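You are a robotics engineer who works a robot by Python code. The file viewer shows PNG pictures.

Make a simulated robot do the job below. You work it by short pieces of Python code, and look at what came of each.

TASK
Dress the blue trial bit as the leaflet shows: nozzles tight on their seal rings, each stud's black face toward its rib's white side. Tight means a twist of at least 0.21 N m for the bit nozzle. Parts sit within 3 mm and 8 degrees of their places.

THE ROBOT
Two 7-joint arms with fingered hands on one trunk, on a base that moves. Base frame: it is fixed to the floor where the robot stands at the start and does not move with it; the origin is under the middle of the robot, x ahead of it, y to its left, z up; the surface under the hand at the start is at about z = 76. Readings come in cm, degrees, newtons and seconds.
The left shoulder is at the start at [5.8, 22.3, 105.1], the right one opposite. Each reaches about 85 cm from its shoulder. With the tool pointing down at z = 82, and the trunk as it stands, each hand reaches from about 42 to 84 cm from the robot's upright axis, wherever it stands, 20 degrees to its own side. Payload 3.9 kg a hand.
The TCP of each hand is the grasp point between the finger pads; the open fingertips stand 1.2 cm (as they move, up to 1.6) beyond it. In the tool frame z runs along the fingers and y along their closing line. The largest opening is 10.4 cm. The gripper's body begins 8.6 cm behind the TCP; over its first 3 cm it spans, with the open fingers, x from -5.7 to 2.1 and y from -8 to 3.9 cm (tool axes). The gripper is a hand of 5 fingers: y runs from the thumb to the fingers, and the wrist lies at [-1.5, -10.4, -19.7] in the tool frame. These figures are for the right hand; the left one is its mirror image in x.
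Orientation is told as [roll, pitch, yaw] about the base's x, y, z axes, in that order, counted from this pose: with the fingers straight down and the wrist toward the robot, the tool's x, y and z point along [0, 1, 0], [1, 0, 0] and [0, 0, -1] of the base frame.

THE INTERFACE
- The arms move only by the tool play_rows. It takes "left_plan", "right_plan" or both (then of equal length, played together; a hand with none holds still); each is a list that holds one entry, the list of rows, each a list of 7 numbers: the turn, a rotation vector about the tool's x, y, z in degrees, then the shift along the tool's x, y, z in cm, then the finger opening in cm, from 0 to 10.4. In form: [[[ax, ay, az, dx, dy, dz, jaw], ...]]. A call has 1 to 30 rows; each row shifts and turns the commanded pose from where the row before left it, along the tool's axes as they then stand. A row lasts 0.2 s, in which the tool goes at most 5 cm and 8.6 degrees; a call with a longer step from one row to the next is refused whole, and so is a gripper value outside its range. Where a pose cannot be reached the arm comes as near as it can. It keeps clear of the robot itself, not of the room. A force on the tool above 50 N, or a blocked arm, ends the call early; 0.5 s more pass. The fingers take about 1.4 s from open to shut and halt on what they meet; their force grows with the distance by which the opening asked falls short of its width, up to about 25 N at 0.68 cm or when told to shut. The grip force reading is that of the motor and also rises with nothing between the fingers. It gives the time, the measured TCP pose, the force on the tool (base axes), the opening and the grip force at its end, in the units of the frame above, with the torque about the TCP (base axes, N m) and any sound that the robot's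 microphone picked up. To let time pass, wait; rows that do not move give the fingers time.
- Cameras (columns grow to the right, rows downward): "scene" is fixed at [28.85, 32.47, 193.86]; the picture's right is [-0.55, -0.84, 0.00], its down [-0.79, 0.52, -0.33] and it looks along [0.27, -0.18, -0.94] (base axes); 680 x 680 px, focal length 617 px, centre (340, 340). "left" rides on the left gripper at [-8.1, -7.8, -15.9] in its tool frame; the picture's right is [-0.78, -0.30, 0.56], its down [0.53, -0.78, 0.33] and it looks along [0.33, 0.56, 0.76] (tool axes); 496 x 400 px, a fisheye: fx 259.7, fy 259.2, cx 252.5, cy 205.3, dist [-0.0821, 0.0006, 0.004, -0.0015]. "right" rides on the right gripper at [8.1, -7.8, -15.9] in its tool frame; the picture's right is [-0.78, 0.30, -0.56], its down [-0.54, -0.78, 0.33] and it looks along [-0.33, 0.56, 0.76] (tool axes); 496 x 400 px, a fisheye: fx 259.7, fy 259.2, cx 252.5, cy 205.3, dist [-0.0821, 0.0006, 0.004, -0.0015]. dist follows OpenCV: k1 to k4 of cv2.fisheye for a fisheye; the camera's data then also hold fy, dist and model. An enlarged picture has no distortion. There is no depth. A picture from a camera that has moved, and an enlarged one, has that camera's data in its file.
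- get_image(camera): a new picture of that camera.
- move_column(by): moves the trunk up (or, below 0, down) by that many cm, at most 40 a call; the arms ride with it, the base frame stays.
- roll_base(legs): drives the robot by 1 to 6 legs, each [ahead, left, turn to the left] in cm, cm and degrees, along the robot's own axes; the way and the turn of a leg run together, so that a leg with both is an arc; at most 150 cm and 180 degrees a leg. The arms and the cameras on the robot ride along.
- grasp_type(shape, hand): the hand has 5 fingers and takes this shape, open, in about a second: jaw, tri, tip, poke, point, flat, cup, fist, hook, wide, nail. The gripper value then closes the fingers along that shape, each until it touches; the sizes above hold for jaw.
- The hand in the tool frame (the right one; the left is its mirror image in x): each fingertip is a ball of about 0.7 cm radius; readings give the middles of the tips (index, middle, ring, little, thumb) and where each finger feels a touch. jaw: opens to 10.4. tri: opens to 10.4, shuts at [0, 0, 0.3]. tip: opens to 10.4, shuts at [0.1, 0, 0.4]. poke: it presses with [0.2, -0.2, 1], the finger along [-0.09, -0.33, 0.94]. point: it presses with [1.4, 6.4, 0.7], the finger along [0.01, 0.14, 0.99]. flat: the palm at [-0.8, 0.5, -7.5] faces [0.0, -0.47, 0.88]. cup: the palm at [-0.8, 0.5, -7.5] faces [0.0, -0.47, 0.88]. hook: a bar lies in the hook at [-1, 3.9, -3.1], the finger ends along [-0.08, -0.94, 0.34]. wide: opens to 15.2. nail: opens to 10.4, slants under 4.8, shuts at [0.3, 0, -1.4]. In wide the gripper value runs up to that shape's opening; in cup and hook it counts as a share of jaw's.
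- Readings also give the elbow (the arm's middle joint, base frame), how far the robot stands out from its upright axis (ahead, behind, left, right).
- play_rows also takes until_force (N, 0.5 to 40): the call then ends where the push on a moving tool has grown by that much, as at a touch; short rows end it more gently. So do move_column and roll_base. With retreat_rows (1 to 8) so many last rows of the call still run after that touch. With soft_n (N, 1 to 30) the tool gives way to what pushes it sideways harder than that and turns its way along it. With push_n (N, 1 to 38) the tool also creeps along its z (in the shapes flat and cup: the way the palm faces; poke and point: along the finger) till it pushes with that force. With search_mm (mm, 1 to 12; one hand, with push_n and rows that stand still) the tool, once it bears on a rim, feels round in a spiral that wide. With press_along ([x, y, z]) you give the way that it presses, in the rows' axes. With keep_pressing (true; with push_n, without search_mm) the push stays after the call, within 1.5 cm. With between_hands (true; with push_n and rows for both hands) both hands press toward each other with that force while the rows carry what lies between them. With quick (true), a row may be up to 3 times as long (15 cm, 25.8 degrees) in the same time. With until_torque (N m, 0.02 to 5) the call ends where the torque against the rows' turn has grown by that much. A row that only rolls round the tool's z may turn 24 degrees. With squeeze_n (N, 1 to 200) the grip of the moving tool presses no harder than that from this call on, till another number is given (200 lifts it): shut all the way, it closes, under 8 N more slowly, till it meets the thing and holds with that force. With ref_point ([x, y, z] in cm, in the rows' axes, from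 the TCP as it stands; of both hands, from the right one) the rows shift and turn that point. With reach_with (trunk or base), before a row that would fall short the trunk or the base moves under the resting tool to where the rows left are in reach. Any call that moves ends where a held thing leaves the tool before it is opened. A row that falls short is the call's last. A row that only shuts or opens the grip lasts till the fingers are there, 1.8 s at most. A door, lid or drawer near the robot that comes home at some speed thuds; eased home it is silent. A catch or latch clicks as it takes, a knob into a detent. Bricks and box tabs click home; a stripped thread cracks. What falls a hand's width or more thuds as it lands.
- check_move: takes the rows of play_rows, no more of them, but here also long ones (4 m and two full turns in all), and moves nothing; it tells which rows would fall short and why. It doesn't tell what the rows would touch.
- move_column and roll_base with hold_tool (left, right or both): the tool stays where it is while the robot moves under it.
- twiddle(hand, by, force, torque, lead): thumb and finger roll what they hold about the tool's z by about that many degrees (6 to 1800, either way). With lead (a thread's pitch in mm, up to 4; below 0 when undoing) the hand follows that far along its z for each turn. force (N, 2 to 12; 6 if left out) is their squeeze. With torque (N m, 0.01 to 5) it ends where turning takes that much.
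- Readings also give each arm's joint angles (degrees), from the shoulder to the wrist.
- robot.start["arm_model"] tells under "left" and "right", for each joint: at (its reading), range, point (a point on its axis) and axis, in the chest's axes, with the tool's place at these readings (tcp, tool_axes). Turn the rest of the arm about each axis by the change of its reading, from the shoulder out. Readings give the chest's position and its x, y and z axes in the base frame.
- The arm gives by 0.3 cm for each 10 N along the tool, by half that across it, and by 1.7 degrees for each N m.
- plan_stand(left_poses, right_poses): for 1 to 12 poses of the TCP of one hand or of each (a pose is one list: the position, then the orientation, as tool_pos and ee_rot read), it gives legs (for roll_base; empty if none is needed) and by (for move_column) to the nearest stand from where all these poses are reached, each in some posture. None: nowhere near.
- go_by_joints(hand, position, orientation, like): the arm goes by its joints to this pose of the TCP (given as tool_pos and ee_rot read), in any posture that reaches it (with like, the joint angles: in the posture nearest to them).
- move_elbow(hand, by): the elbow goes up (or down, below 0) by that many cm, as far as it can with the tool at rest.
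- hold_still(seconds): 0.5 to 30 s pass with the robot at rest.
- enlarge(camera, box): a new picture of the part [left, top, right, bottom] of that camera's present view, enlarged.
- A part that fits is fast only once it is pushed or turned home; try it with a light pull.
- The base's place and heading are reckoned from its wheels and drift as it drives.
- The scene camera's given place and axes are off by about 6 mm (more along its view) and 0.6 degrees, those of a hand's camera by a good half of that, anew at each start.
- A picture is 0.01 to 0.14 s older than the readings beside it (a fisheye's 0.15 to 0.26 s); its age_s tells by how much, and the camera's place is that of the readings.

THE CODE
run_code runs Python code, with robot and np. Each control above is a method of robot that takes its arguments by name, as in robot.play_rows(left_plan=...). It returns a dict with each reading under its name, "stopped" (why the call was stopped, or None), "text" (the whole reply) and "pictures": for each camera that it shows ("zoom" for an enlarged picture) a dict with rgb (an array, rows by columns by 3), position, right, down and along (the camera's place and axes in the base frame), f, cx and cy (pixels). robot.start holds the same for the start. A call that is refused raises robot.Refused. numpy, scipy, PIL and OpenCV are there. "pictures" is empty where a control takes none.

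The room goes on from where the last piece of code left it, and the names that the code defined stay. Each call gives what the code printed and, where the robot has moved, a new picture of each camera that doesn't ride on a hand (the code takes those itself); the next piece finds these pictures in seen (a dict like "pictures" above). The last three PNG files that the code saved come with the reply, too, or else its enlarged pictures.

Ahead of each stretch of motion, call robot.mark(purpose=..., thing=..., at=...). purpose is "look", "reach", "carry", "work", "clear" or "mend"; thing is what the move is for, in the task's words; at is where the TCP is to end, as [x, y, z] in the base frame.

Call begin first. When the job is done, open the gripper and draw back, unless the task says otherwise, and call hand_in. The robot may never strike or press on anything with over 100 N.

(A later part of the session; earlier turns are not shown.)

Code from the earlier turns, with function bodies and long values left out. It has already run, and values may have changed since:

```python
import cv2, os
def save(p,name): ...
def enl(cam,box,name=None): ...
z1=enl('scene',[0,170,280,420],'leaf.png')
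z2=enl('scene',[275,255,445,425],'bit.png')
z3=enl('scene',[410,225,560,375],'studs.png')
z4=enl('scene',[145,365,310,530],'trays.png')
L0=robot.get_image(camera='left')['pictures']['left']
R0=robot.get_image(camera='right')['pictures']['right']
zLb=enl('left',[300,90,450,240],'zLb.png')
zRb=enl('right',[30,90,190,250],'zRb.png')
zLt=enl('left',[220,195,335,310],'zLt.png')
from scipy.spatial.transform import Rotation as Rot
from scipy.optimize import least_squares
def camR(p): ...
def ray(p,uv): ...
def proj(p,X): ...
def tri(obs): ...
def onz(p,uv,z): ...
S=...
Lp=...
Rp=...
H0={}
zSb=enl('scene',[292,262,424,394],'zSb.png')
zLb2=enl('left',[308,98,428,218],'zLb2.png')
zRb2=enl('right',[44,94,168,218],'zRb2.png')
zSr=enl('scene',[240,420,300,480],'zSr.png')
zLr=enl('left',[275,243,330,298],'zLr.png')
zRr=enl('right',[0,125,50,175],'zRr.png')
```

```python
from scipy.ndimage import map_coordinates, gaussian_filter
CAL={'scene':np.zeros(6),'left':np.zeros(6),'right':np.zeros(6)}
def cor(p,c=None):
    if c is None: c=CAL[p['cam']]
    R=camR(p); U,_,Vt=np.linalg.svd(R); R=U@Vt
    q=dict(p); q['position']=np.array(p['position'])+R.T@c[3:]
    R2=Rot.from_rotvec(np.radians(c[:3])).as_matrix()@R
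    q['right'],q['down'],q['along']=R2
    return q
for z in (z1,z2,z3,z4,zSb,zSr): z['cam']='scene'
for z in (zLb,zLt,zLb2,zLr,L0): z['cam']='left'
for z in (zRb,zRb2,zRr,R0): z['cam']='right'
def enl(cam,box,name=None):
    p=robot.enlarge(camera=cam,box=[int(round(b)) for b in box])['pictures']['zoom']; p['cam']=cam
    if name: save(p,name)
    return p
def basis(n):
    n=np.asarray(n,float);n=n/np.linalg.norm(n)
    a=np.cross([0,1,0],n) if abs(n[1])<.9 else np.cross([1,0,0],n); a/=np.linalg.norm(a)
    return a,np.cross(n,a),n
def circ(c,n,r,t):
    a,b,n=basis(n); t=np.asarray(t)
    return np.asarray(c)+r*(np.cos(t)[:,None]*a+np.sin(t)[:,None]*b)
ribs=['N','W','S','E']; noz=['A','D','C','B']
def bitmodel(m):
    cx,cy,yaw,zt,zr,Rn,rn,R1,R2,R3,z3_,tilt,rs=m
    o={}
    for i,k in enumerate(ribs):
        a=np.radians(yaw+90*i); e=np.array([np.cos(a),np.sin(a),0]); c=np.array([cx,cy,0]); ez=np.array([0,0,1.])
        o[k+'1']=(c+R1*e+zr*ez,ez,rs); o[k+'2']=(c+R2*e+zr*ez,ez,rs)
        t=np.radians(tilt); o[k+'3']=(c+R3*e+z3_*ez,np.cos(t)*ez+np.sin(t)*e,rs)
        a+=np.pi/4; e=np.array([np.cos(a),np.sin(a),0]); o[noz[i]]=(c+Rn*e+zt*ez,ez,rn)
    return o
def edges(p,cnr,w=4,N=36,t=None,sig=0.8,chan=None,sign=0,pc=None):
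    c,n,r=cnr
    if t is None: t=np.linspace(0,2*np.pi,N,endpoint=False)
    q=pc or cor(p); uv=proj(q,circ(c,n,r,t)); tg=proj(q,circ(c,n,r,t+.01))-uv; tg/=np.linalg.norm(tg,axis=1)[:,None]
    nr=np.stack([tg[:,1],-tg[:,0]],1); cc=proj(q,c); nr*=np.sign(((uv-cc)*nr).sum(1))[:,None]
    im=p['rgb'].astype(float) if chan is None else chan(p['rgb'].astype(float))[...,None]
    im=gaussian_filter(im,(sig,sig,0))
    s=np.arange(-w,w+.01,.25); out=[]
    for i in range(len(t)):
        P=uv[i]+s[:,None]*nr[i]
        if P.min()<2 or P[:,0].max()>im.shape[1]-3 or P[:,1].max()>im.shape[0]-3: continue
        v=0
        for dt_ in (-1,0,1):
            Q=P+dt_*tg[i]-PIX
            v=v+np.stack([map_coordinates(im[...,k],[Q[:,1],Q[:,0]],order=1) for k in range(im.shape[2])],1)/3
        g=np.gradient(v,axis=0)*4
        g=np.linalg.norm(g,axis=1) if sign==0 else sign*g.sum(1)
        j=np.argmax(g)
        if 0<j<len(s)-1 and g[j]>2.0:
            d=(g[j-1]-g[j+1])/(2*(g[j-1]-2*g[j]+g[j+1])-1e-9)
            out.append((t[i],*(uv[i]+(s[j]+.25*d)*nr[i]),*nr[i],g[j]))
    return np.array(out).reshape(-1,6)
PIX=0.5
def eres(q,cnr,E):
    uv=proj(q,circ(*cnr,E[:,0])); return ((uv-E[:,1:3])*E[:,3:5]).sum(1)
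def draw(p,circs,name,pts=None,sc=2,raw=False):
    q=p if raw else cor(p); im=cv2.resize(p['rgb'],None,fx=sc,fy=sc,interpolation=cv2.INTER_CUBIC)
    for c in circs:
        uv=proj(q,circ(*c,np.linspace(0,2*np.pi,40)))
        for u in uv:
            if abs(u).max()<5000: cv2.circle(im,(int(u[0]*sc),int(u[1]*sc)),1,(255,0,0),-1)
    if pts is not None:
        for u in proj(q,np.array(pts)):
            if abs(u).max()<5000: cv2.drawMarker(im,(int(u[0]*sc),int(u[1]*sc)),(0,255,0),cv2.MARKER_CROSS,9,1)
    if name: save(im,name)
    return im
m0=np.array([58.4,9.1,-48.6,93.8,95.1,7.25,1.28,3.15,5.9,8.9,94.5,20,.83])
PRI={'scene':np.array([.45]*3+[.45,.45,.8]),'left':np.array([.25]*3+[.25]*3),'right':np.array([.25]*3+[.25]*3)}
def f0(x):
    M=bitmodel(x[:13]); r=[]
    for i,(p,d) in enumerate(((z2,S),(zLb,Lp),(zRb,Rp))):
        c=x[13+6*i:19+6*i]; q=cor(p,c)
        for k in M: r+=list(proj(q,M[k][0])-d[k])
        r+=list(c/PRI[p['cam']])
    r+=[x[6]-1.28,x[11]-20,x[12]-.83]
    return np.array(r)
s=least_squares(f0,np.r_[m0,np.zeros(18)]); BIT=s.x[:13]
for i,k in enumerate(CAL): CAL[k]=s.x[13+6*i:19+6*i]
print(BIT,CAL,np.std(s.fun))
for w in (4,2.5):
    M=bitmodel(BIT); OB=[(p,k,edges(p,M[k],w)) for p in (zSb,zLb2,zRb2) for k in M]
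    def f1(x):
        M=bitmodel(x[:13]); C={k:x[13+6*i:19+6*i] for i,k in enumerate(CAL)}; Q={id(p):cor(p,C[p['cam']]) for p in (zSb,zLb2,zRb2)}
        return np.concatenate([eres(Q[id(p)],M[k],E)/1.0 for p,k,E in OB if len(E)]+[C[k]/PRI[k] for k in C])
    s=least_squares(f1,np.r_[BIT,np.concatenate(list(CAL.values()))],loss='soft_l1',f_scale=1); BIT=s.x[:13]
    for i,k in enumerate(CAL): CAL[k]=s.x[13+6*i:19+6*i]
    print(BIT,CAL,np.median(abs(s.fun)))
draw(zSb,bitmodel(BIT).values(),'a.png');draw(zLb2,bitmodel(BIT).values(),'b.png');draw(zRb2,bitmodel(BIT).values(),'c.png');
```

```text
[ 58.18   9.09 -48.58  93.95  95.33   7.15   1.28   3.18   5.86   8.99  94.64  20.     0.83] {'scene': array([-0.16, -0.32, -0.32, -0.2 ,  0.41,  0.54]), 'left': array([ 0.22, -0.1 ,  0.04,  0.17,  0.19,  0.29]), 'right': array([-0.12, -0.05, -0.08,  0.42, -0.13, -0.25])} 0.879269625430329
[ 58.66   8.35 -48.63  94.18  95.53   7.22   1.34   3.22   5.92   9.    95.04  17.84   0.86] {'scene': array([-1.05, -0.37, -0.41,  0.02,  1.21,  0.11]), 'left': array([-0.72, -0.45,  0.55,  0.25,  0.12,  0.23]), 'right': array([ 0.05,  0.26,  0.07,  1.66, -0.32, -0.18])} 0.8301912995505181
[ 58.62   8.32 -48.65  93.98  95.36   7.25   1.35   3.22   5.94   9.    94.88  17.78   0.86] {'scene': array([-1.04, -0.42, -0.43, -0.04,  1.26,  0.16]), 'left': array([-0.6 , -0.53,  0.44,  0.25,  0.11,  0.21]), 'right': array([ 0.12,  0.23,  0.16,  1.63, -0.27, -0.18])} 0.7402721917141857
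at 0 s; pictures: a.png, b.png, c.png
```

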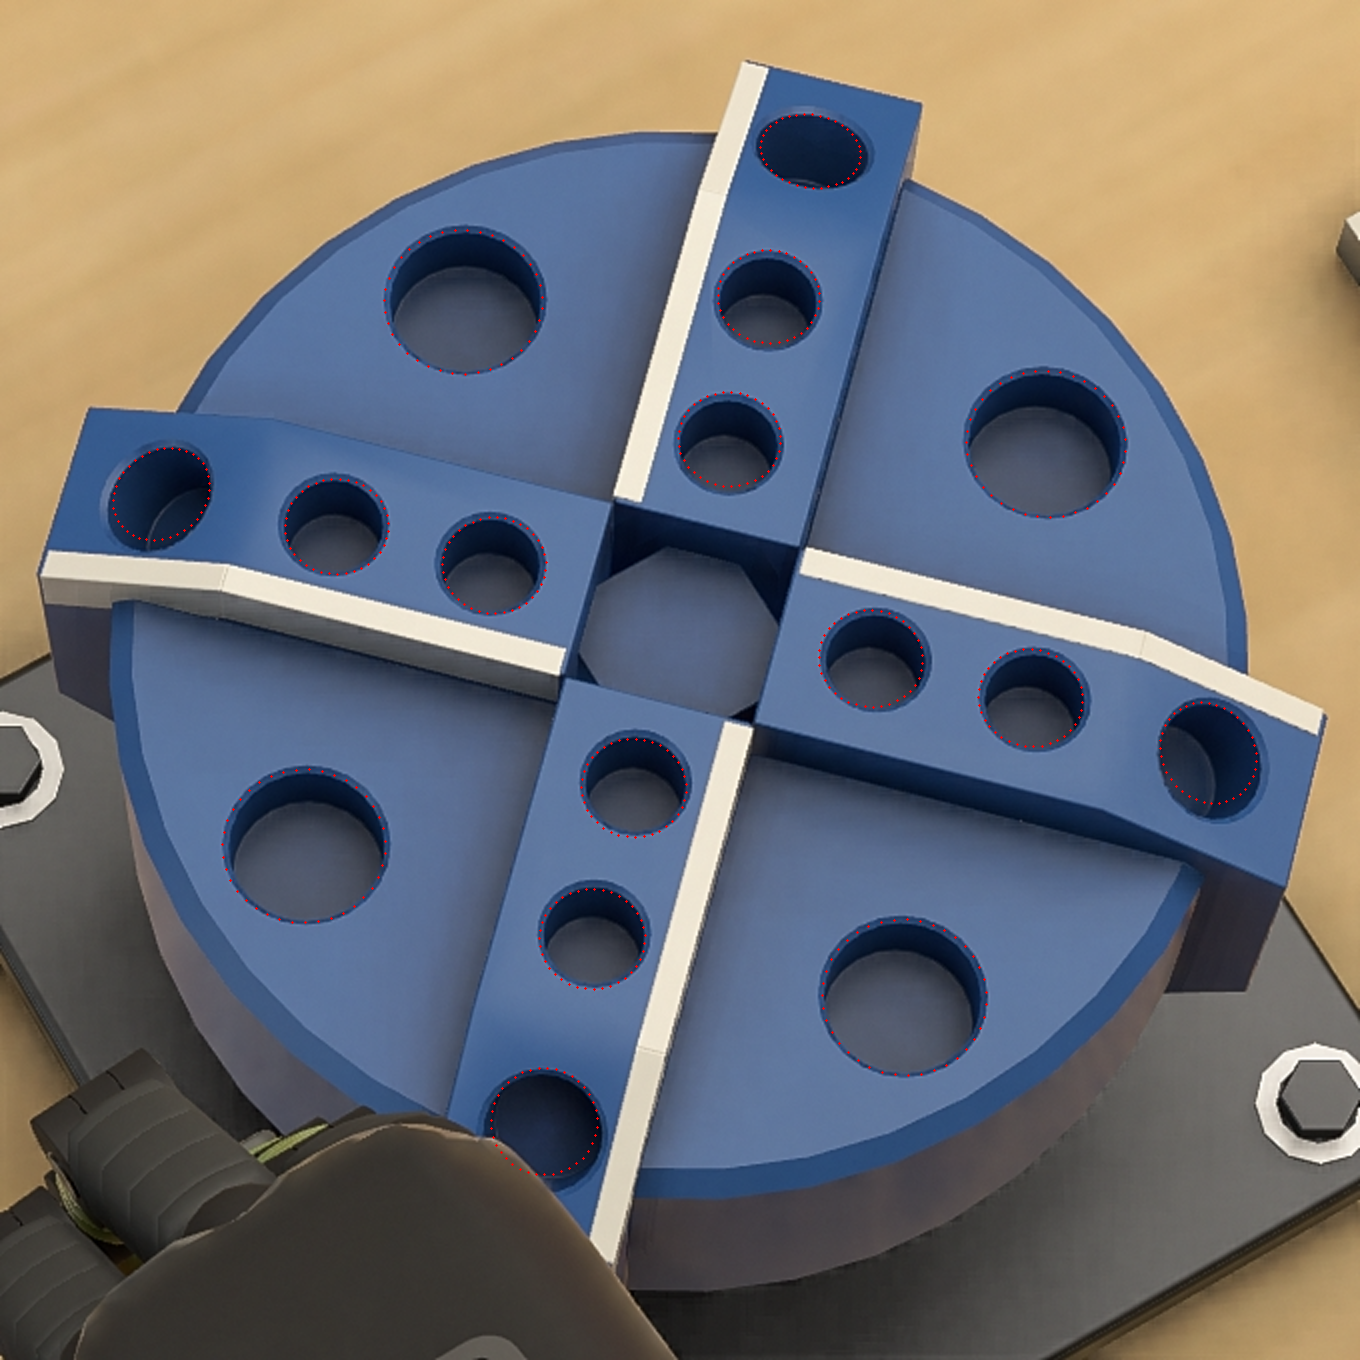

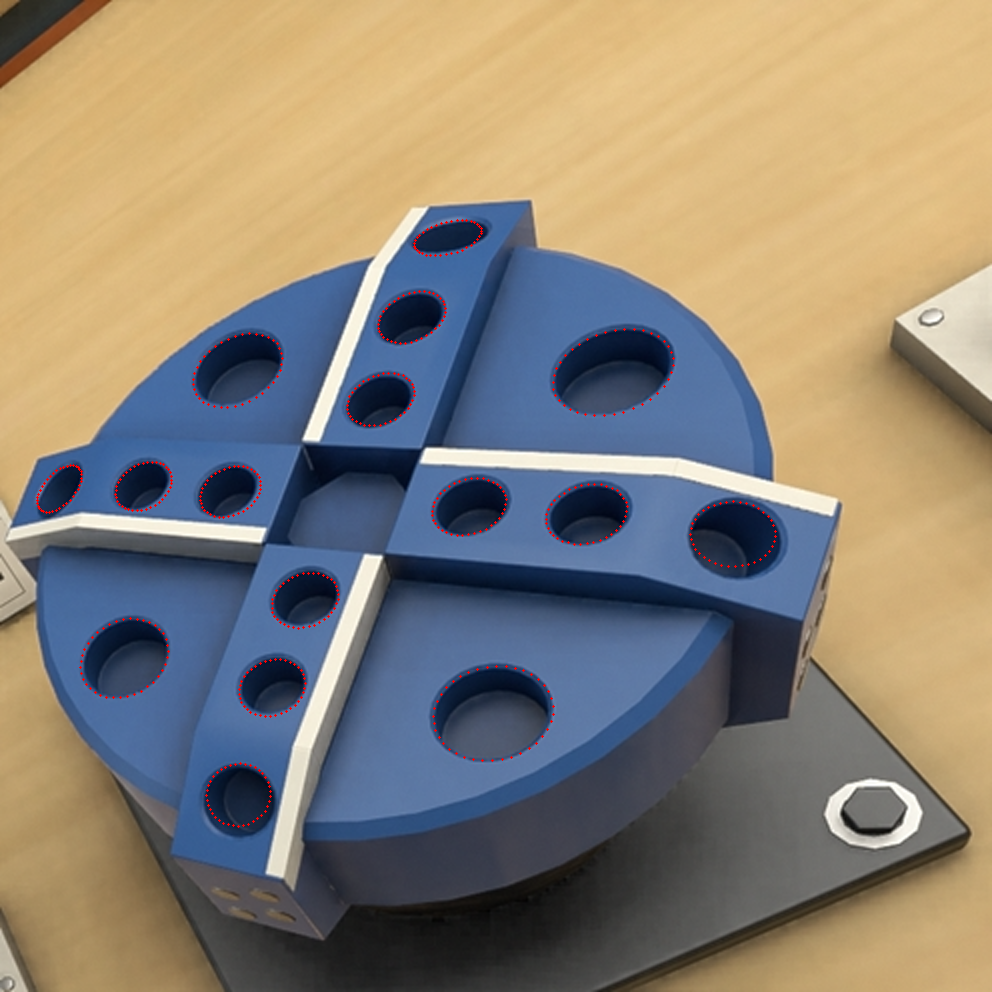

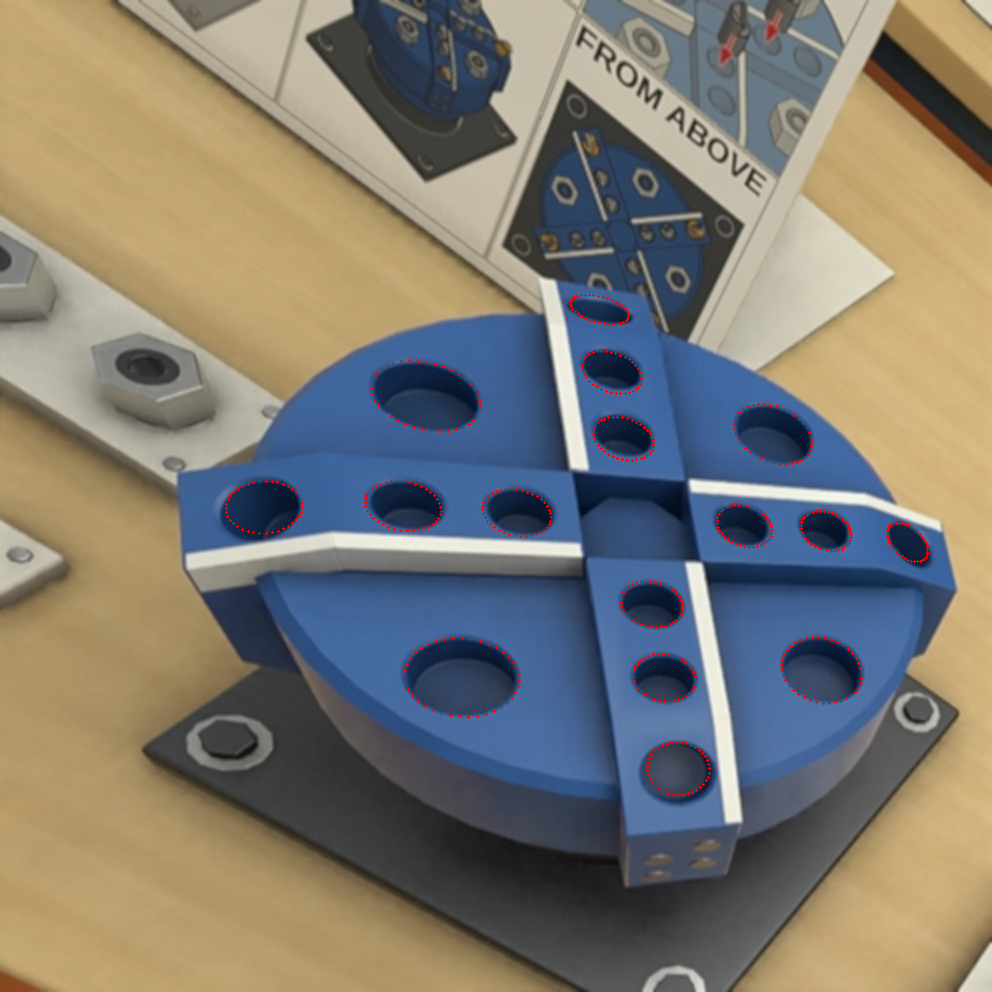

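```python
zSs1=enl('scene',[430,262,510,342],'zSs1.png')
zRs=enl('right',[140,210,260,330],'zRs.png')
zLs=enl('left',[420,90,496,190],'zLs.png')
def toolR(rot):
    R0_=np.array([[0,1,0],[1,0,0],[0,0,-1.]]).T
    return Rot.from_euler('xyz',rot,degrees=True).as_matrix()@R0_
for h,p in (('left',L0),('right',R0)):
    T=toolR(robot.start[h+'_ee_rot']); print(T.T@(p['position']-robot.start[h+'_tool_pos']), camR(p)@T)
print(robot.start['text'])
```

```text
[ -8.01  -7.88 -15.81] [[-0.77 -0.3   0.56]
 [ 0.54 -0.78  0.33]
 [ 0.34  0.55  0.76]]
[  8.38  -7.98 -15.69] [[-0.77  0.3  -0.56]
 [-0.54 -0.78  0.33]
 [-0.34  0.56  0.76]]
clock: 0.0
left_tool_pos: [42.94, 23.43, 115.4]
left_ee_rot: [-0.2, 0.0, 0.0]
left_force: [-0.4, -1.1, -0.4]
left_ft_torque: [-0.01, 0.01, -0.02]
left_opening: 10.39
left_grip_force: 0.0
left_shape: jaw
left_fingertips: [[-0.57, 5.75, 0.29], [1.17, 5.91, 0.3], [2.84, 5.99, 0.01], [4.28, 5.68, -1.92], [0.0, -5.86, 0.21]]
left_joint angles: [121.6, 49.6, -54.9, 108.2, 87.7, -115.2, 55.1]
left_elbow: [26.2, 46.43, 114.5]
right_tool_pos: [46.32, -11.48, 114.64]
right_ee_rot: [0.1, 0.1, 0.0]
right_force: [-0.7, 0.6, 0.3]
right_ft_torque: [0.0, 0.0, -0.01]
right_opening: 10.34
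right_grip_force: 0.1
right_shape: jaw
right_fingertips: [[0.52, 5.78, 0.23], [-1.15, 5.97, 0.45], [-2.78, 5.94, -0.03], [-4.26, 5.73, -1.96], [-0.04, -5.86, 0.21]]
right_joint angles: [122.5, 30.9, -61.1, 101.7, -98.3, 113.1, -114.0]
right_elbow: [32.54, -37.44, 117.02]
trunk travel left (down, up): [-17.5, 21.6]
robot x, y, heading: [-0.16, 0.14, 0.0]
stands out: [53.9, 42.4, 54.1, 45.1]
chest position: [2.03, 0.07, 105.73]
chest axes: [[0.9857, -0.0001, -0.1683], [0.0, 1.0, -0.0006], [0.1683, 0.0006, 0.9857]]
at 0 s; pictures: zSs1.png, zRs.png, zLs.png
```

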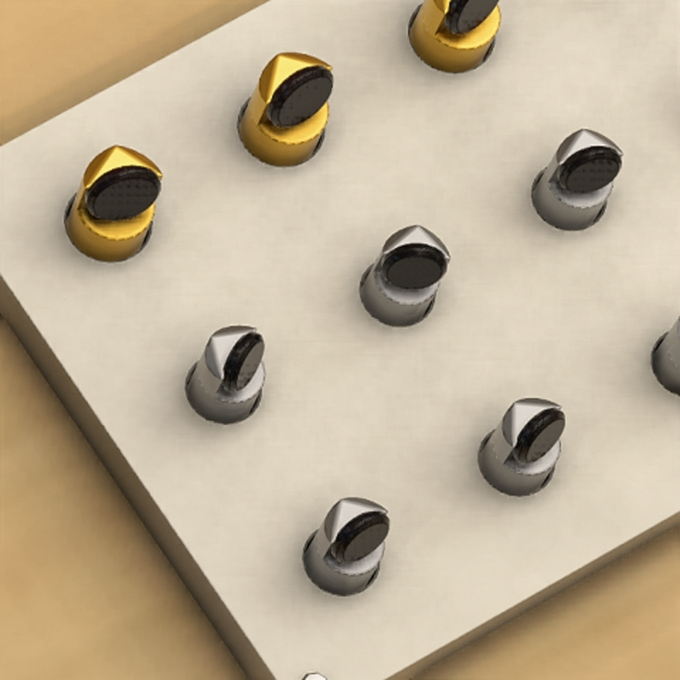

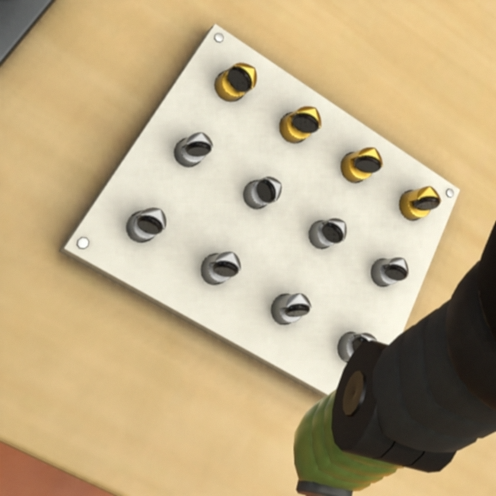

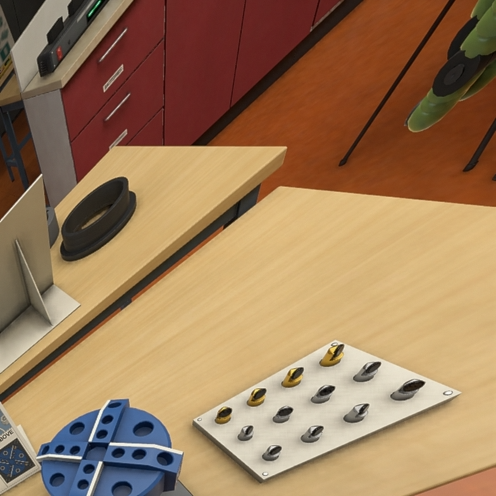

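```python
zRs1=enl('right',[150,218,215,283],'zRs1.png')
zLs1=enl('left',[428,100,482,172],'zLs1.png')
zSs2=enl('scene',[465,240,545,320],'zSs2.png')
ST=dict(robot.start)
def pose(h): return np.array(ST[h+'_tool_pos'],float),toolR(ST[h+'_ee_rot'])
def rowto(p0,R0_,p1,R1,jaw):
    return list(np.degrees(Rot.from_matrix(R0_.T@R1).as_rotvec()))+list(R0_.T@(np.asarray(p1)-p0))+[jaw]
p,R=pose('left')
r=robot.check_move(left_plan=[[rowto(p,R,[51.5,42.7,79],toolR([0,0,-30]),5)]])
print(r.keys());print(r['text'])
```

```text
dict_keys(['stopped', 'text', 'every row is in reach', 'left fingertips at the last pose, as now bent (base frame)', 'pictures'])
every row is in reach
left fingertips at the last pose, as now bent (base frame): [[56.1, 39.4, 78.8], [57.0, 40.8, 78.7], [58.0, 42.2, 79.2], [58.4, 43.7, 81.1], [46.3, 45.7, 79.0]]
at 0 s; pictures: scene, zRs1.png, zLs1.png, zSs2.png
```

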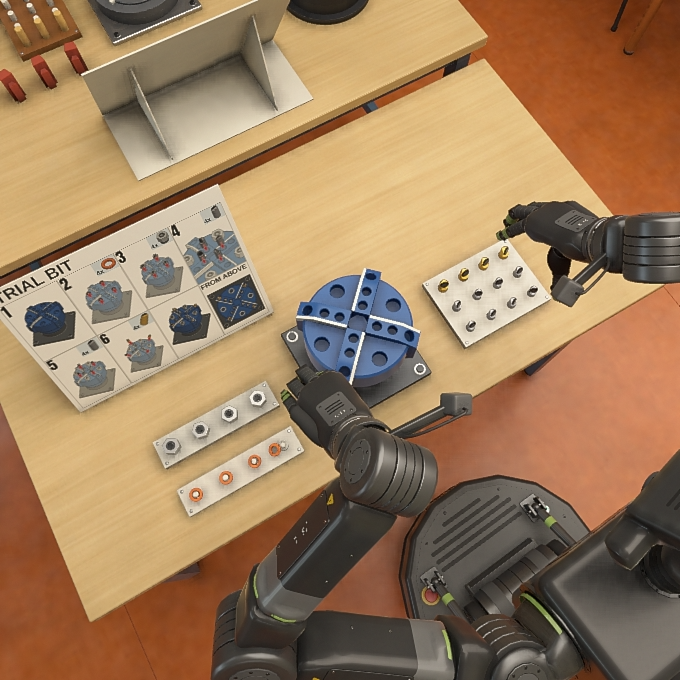

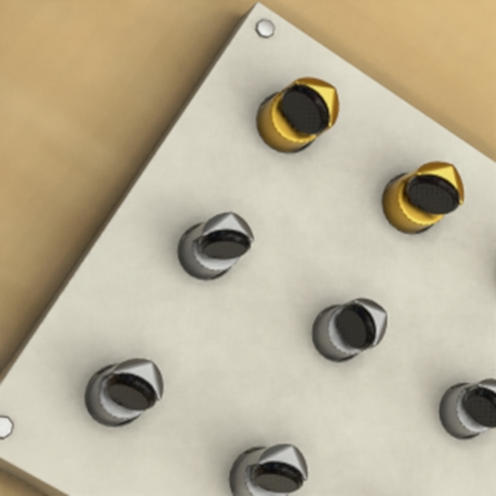

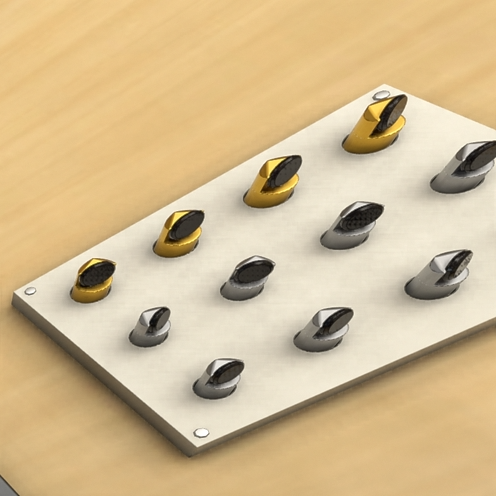

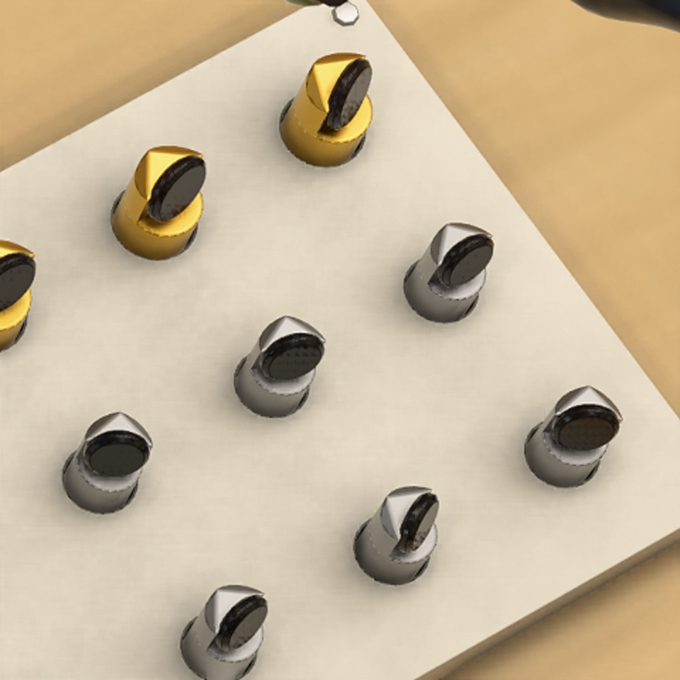

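```python
AM=robot.start['arm_model']
def fk(h,q,cp=None,ca=None,links=False):
    m=AM[h]; R=np.eye(3); t=np.zeros(3); pts=[]; axs=[]
    for i in range(7):
        a=np.array(m['axis'][i]); a/=np.linalg.norm(a); p=np.array(m['point'][i])
        pts.append(R@p+t); axs.append(R@a)
        Ri=Rot.from_rotvec(a*np.radians(q[i]-m['at'][i])).as_matrix()
        t=R@(p-Ri@p)+t; R=R@Ri
    P=R@np.array(m['tcp'])+t; T=R@np.array(m['tool_axes']).T
    cp=np.array(ST['chest position']) if cp is None else cp; ca=np.array(ST['chest axes']).T if ca is None else ca
    if links: return cp+ca@P,ca@T,np.array(pts)@ca.T+cp,np.array(axs)@ca.T
    return cp+ca@P,ca@T
for h in ('left','right'):
    print(fk(h,ST[h+'_joint angles'],links=True)[:3],pose(h))
def ik(h,P,R,q0,cp=None,ca=None,marg=4,wq=0.002):
    rg=np.array(AM[h]['range']); lo=rg[:,0]+marg; hi=rg[:,1]-marg
    q=np.clip(np.array(q0,float),lo,hi)
    for it in range(60):
        p,T,pts,ax=fk(h,q,cp,ca,True)
        e=np.r_[P-p,20*Rot.from_matrix(R@T.T).as_rotvec()]
        if np.linalg.norm(e)<.02: break
        J=np.vstack([np.cross(ax,p-pts).T,20*ax.T]); act=np.ones(7,bool)
        for k in range(3):
            Ja=J*act; dq=np.degrees(Ja.T@np.linalg.solve(Ja@Ja.T+1.0*np.eye(6),e))
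            bad=((q<=lo+1e-6)&(dq<0))|((q>=hi-1e-6)&(dq>0))
            if not (bad&act).any(): break
            act&=~bad
        dq*=min(1,12/max(abs(dq).max(),1e-9)); q=np.clip(q+dq,lo,hi)
    return q,np.linalg.norm(e)
def yawrange(h,P,dz=0,tilt=None):
    cp=np.array(ST['chest position'])+[0,0,dz]; out=[]
    y0=20 if h=='right' else -20
    tl=np.eye(3) if tilt is None else tilt
    q0,e0=ik(h,P,tl@toolR([0,0,y0]),ST[h+'_joint angles'],cp)
    for sg in (-1,1):
        q=q0.copy(); last=None
        for y in np.arange(y0,y0+sg*220,sg*10):
            q,e=ik(h,P,tl@toolR([0,0,y]),q,cp)
            if e>.1: break
            last=y
        out.append(last)
    return out
for dz in (0,10,20):
    print(dz,'R tray',yawrange('right',np.array([53,-20,80.]),dz),'R bit',yawrange('right',np.array([58,9,97.]),dz),yawrange('right',np.array([58,9,103.]),dz),'L rings',yawrange('left',np.array([51,40,78.]),dz),'L bit',yawrange('left',np.array([58,9,95.]),dz),yawrange('left',np.array([52,9,102.]),dz))
```

```text
(array([ 42.75,  23.37, 115.57]), array([[ 0.,  1.,  0.],
       [ 1., -0., -0.],
       [-0.,  0., -1.]]), array([[  5.78,  15.36, 105.13],
       [  5.78,  22.31, 105.13],
       [ 11.7 ,  29.8 , 107.52],
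       [ 26.19,  46.2 , 114.62],
       [ 29.08,  40.14, 121.87],
       [ 32.29,  24.89, 135.28],
       [ 35.6 ,  24.88, 130.89]])) (array([ 42.94,  23.43, 115.4 ]), array([[ 0.,  1.,  0.],
       [ 1.,  0., -0.],
       [-0.,  0., -1.]]))
(array([ 46.09, -11.4 , 114.83]), array([[-0.,  1.,  0.],
       [ 1.,  0.,  0.],
       [ 0.,  0., -1.]]), array([[  5.79, -15.35, 105.13],
       [  5.79, -22.3 , 105.13],
       [ 13.56, -27.34, 108.41],
       [ 32.14, -37.62, 117.32],
       [ 34.36, -30.19, 123.45],
       [ 35.62, -12.93, 134.53],
       [ 38.93, -12.91, 130.15]])) (array([ 46.32, -11.48, 114.64]), array([[ 0.,  1., -0.],
       [ 1., -0.,  0.],
       [ 0., -0., -1.]]))
0 R tray [np.int64(-190), np.int64(40)] R bit [np.int64(-50), np.int64(50)] [np.int64(-40), np.int64(50)] L rings [np.int64(-170), np.int64(150)] L bit [np.int64(-140), np.int64(110)] [np.int64(-150), np.int64(110)]
10 R tray [np.int64(-190), np.int64(40)] R bit [np.int64(-50), np.int64(50)] [np.int64(-50), np.int64(50)] L rings [np.int64(-170), np.int64(140)] L bit [np.int64(-150), np.int64(130)] [np.int64(-200), np.int64(120)]
20 R tray [np.int64(-190), np.int64(40)] R bit [np.int64(-50), np.int64(50)] [np.int64(-50), np.int64(50)] L rings [np.int64(-110), np.int64(160)] L bit [np.int64(-140), np.int64(130)] [np.int64(-210), np.int64(120)]
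at 0 s; pictures: none, as the robot has not moved
```

```python
a=enl('scene',[198,200,228,230]);b=enl('scene',[76,334,106,364]);c=enl('scene',[126,308,156,338]);d=enl('scene',[146,224,176,254])
save(np.vstack([np.hstack([a['rgb'],b['rgb']]),np.hstack([c['rgb'],d['rgb']])])[::1,::1],'icons.png')
e=enl('left',[225,85,285,145],'l4b.png')
e=enl('left',[220,120,310,200],'l4c.png')
for i,k in enumerate(CAL): CAL[k]=np.array({'scene':[-0.16,-0.32,-0.32,-0.2,0.41,0.54],'left':[0.22,-0.1,0.04,0.17,0.19,0.29],'right':[-0.12,-0.05,-0.08,0.42,-0.13,-0.25]}[k])
BIT=np.array([58.18,9.09,-48.6,93.95,95.33,7.2,1.38,3.2,5.9,9.0,94.8,20,.92])
S0=dict(robot.start['pictures']['scene']);S0['cam']='scene'
print('leaflet bottom',onz(cor(S0),(81,411),76.3),onz(cor(S0),(273,312),76.3))
print('top right',tri([(cor(S0),(218,185)),(cor(L0),(245,64)),(cor(R0),(181,21))]))
print('table',onz(cor(S0),(90,621),76),onz(cor(S0),(483,60),76),onz(cor(S0),(660,290),76))
```

```text
leaflet bottom [78.1  59.37 76.3 ] [75.15 17.8  76.3 ]
top right (array([ 89.4 ,  16.88, 103.08]), array([0.03, 0.19, 0.18]))
table [43.67 74.42 76.  ] [102.8  -58.12  76.  ] [ 35.07 -51.67  76.  ]
at 0 s; pictures: icons.png, l4b.png, l4c.png
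```

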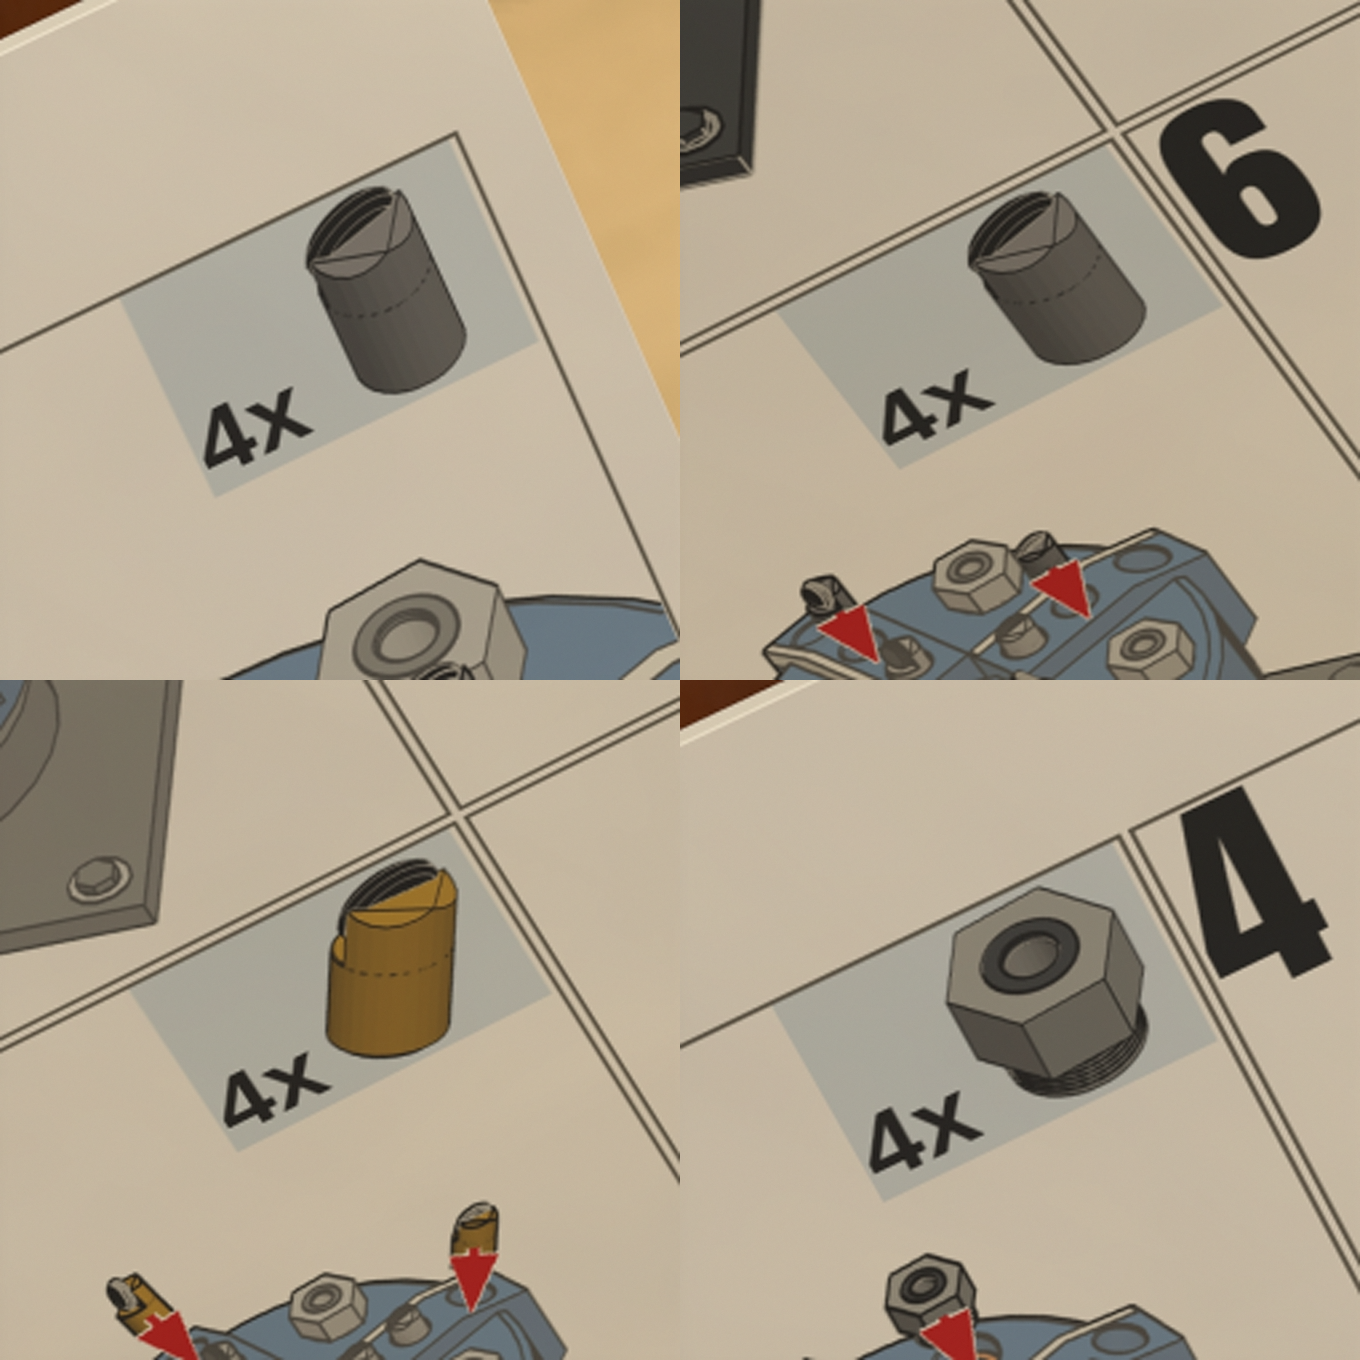

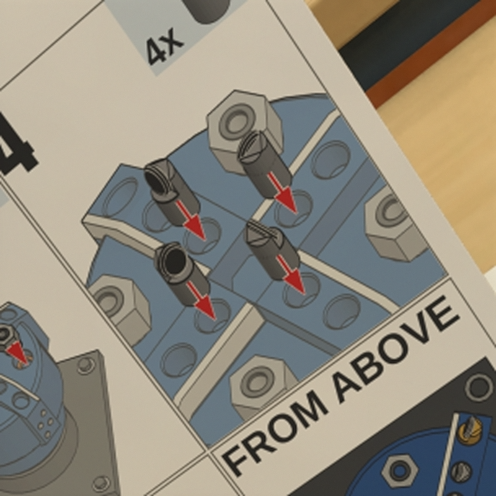

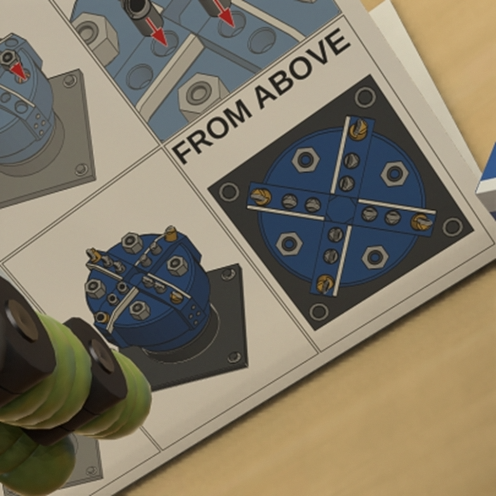

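```python
a=enl('scene',[204,271,270,337]); b=enl('left',[252,124,312,184])
# corners from earlier enlargement (box 160,270,275,385)
c=np.array([(277,152),(531,22),(623,230),(382,352)])*115/680+[160,270]
ca=(c-[204,271])*680/66
Hm=cv2.getPerspectiveTransform(ca.astype(np.float32),np.float32([(0,0),(1100,0),(1100,1100),(0,1100)]))
save(cv2.warpPerspective(a['rgb'],Hm,(1100,1100),flags=cv2.INTER_CUBIC),'above1.png')
cb=np.array([proj(b,sum(ray(e,u))) for u in [(207,188),(371,73),(474,231),(313,332)]])
Hm=cv2.getPerspectiveTransform(cb.astype(np.float32),np.float32([(0,0),(1100,0),(1100,1100),(0,1100)]))
save(cv2.warpPerspective(b['rgb'],Hm,(1100,1100),flags=cv2.INTER_CUBIC),'above2.png')
```

```text
at 0 s; pictures: above1.png, above2.png
```

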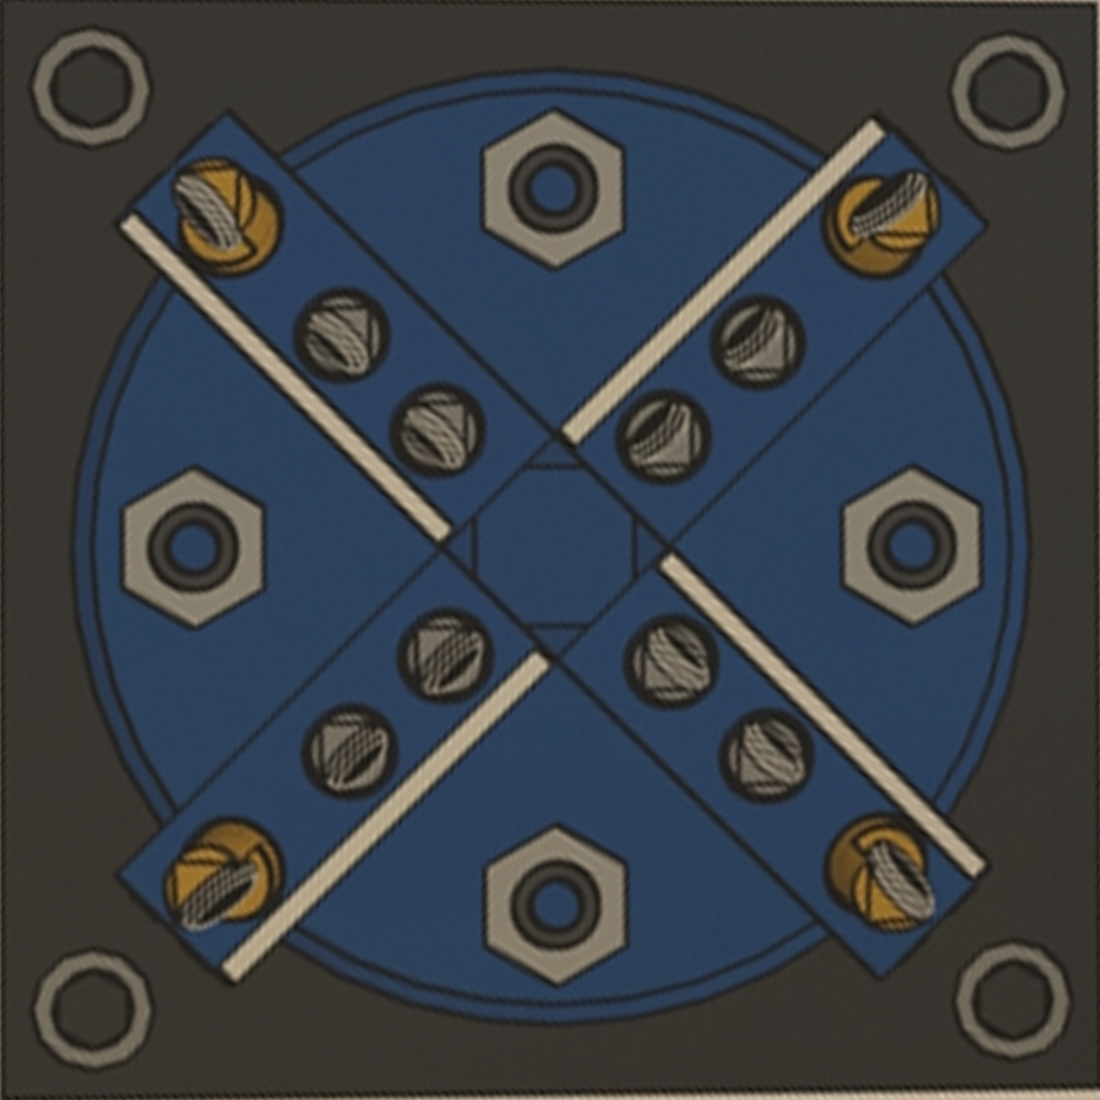

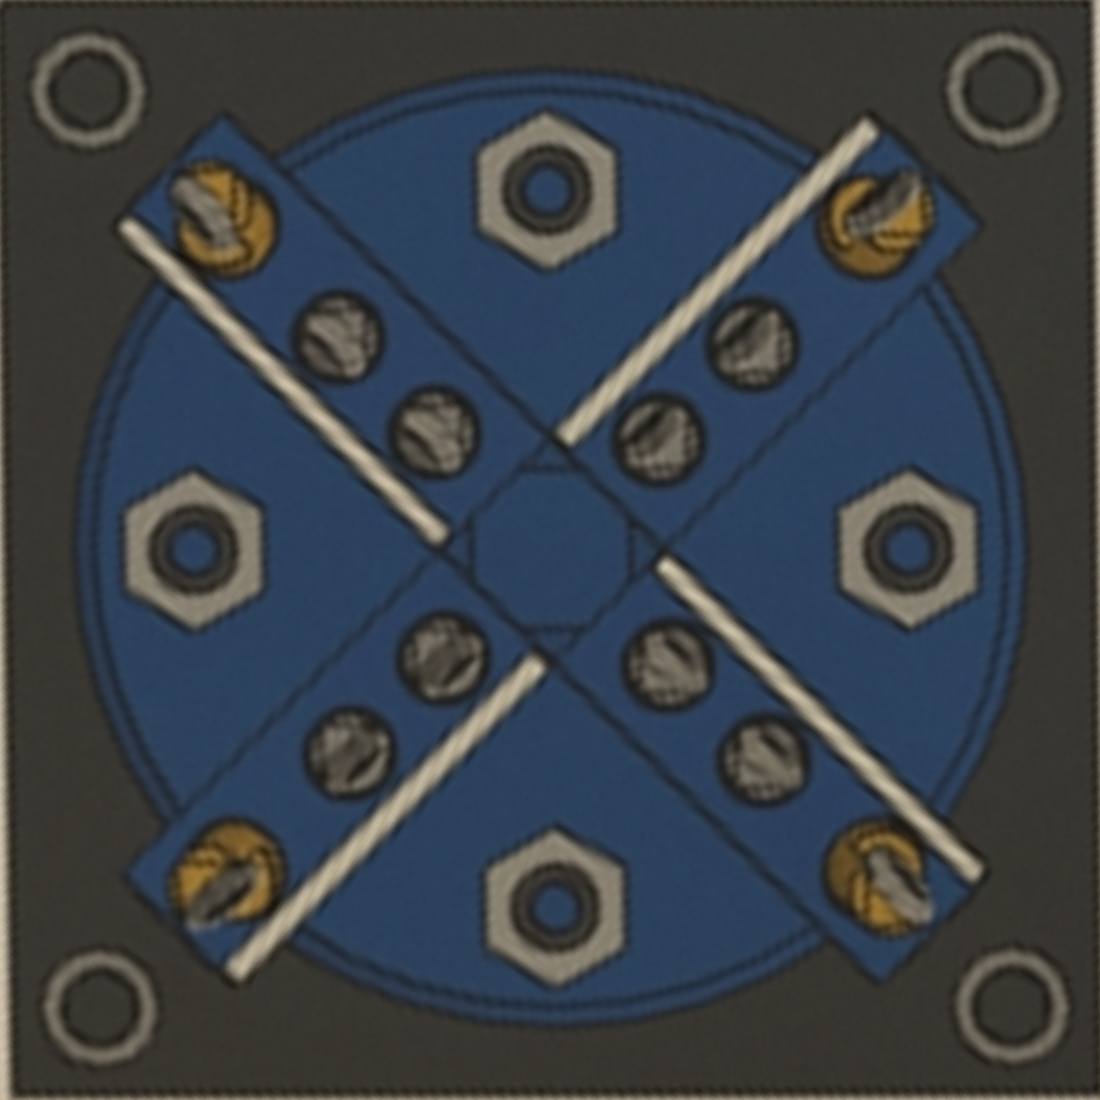

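```python
from scipy.interpolate import BSpline
from scipy.spatial.transform import Slerp
LOG=[]
def upd(r,show=None):
    for k,v in r.items():
        if k not in('pictures',): ST[k]=v
    LOG.append({k:v for k,v in r.items() if k!='pictures'})
    if r.get('stopped'): print('STOPPED:',r['stopped'])
    if show: 
        h=show; print(h,'t',r['clock'],'pos',r[h+'_tool_pos'],'rot',r[h+'_ee_rot'],'F',r[h+'_force'],'T',r[h+'_ft_torque'],'open',r[h+'_opening'],'gf',r[h+'_grip_force'])
        known=('clock','left_','right_','trunk travel','robot x','stands out','chest ')
        ex=[l for l in r['text'].split('\n') if not l.startswith(known) or 'touch' in l]
        if ex: print('   ',' | '.join(ex))
    return r
robot.mark(purpose='reach',thing='seal ring',at=[51.2,36.8,78.3])
r=upd(robot.grasp_type(shape='tip',hand='left'),'left')
print(r['left_fingertips'])
Lt=robot.get_image(camera='left')['pictures']['left'];Lt['cam']='left'
p,R=pose('left')
draw(Lt,[],'a.png',pts=[p+R@np.array(f) for f in r['left_fingertips']]);
```

```text
left t 0.9 pos [42.91, 23.48, 115.38] rot [-0.2, 0.0, 0.0] F [0.3, -0.1, 0.7] T [0.01, -0.01, -0.02] open 10.31 gf 0.0
[[-0.14, 5.9, 0.28], [0.94, -0.3, -4.34], [2.45, -0.84, -4.98], [3.67, -0.77, -5.56], [0.0, -5.86, 0.21]]
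at 1 s; pictures: scene, a.png
```

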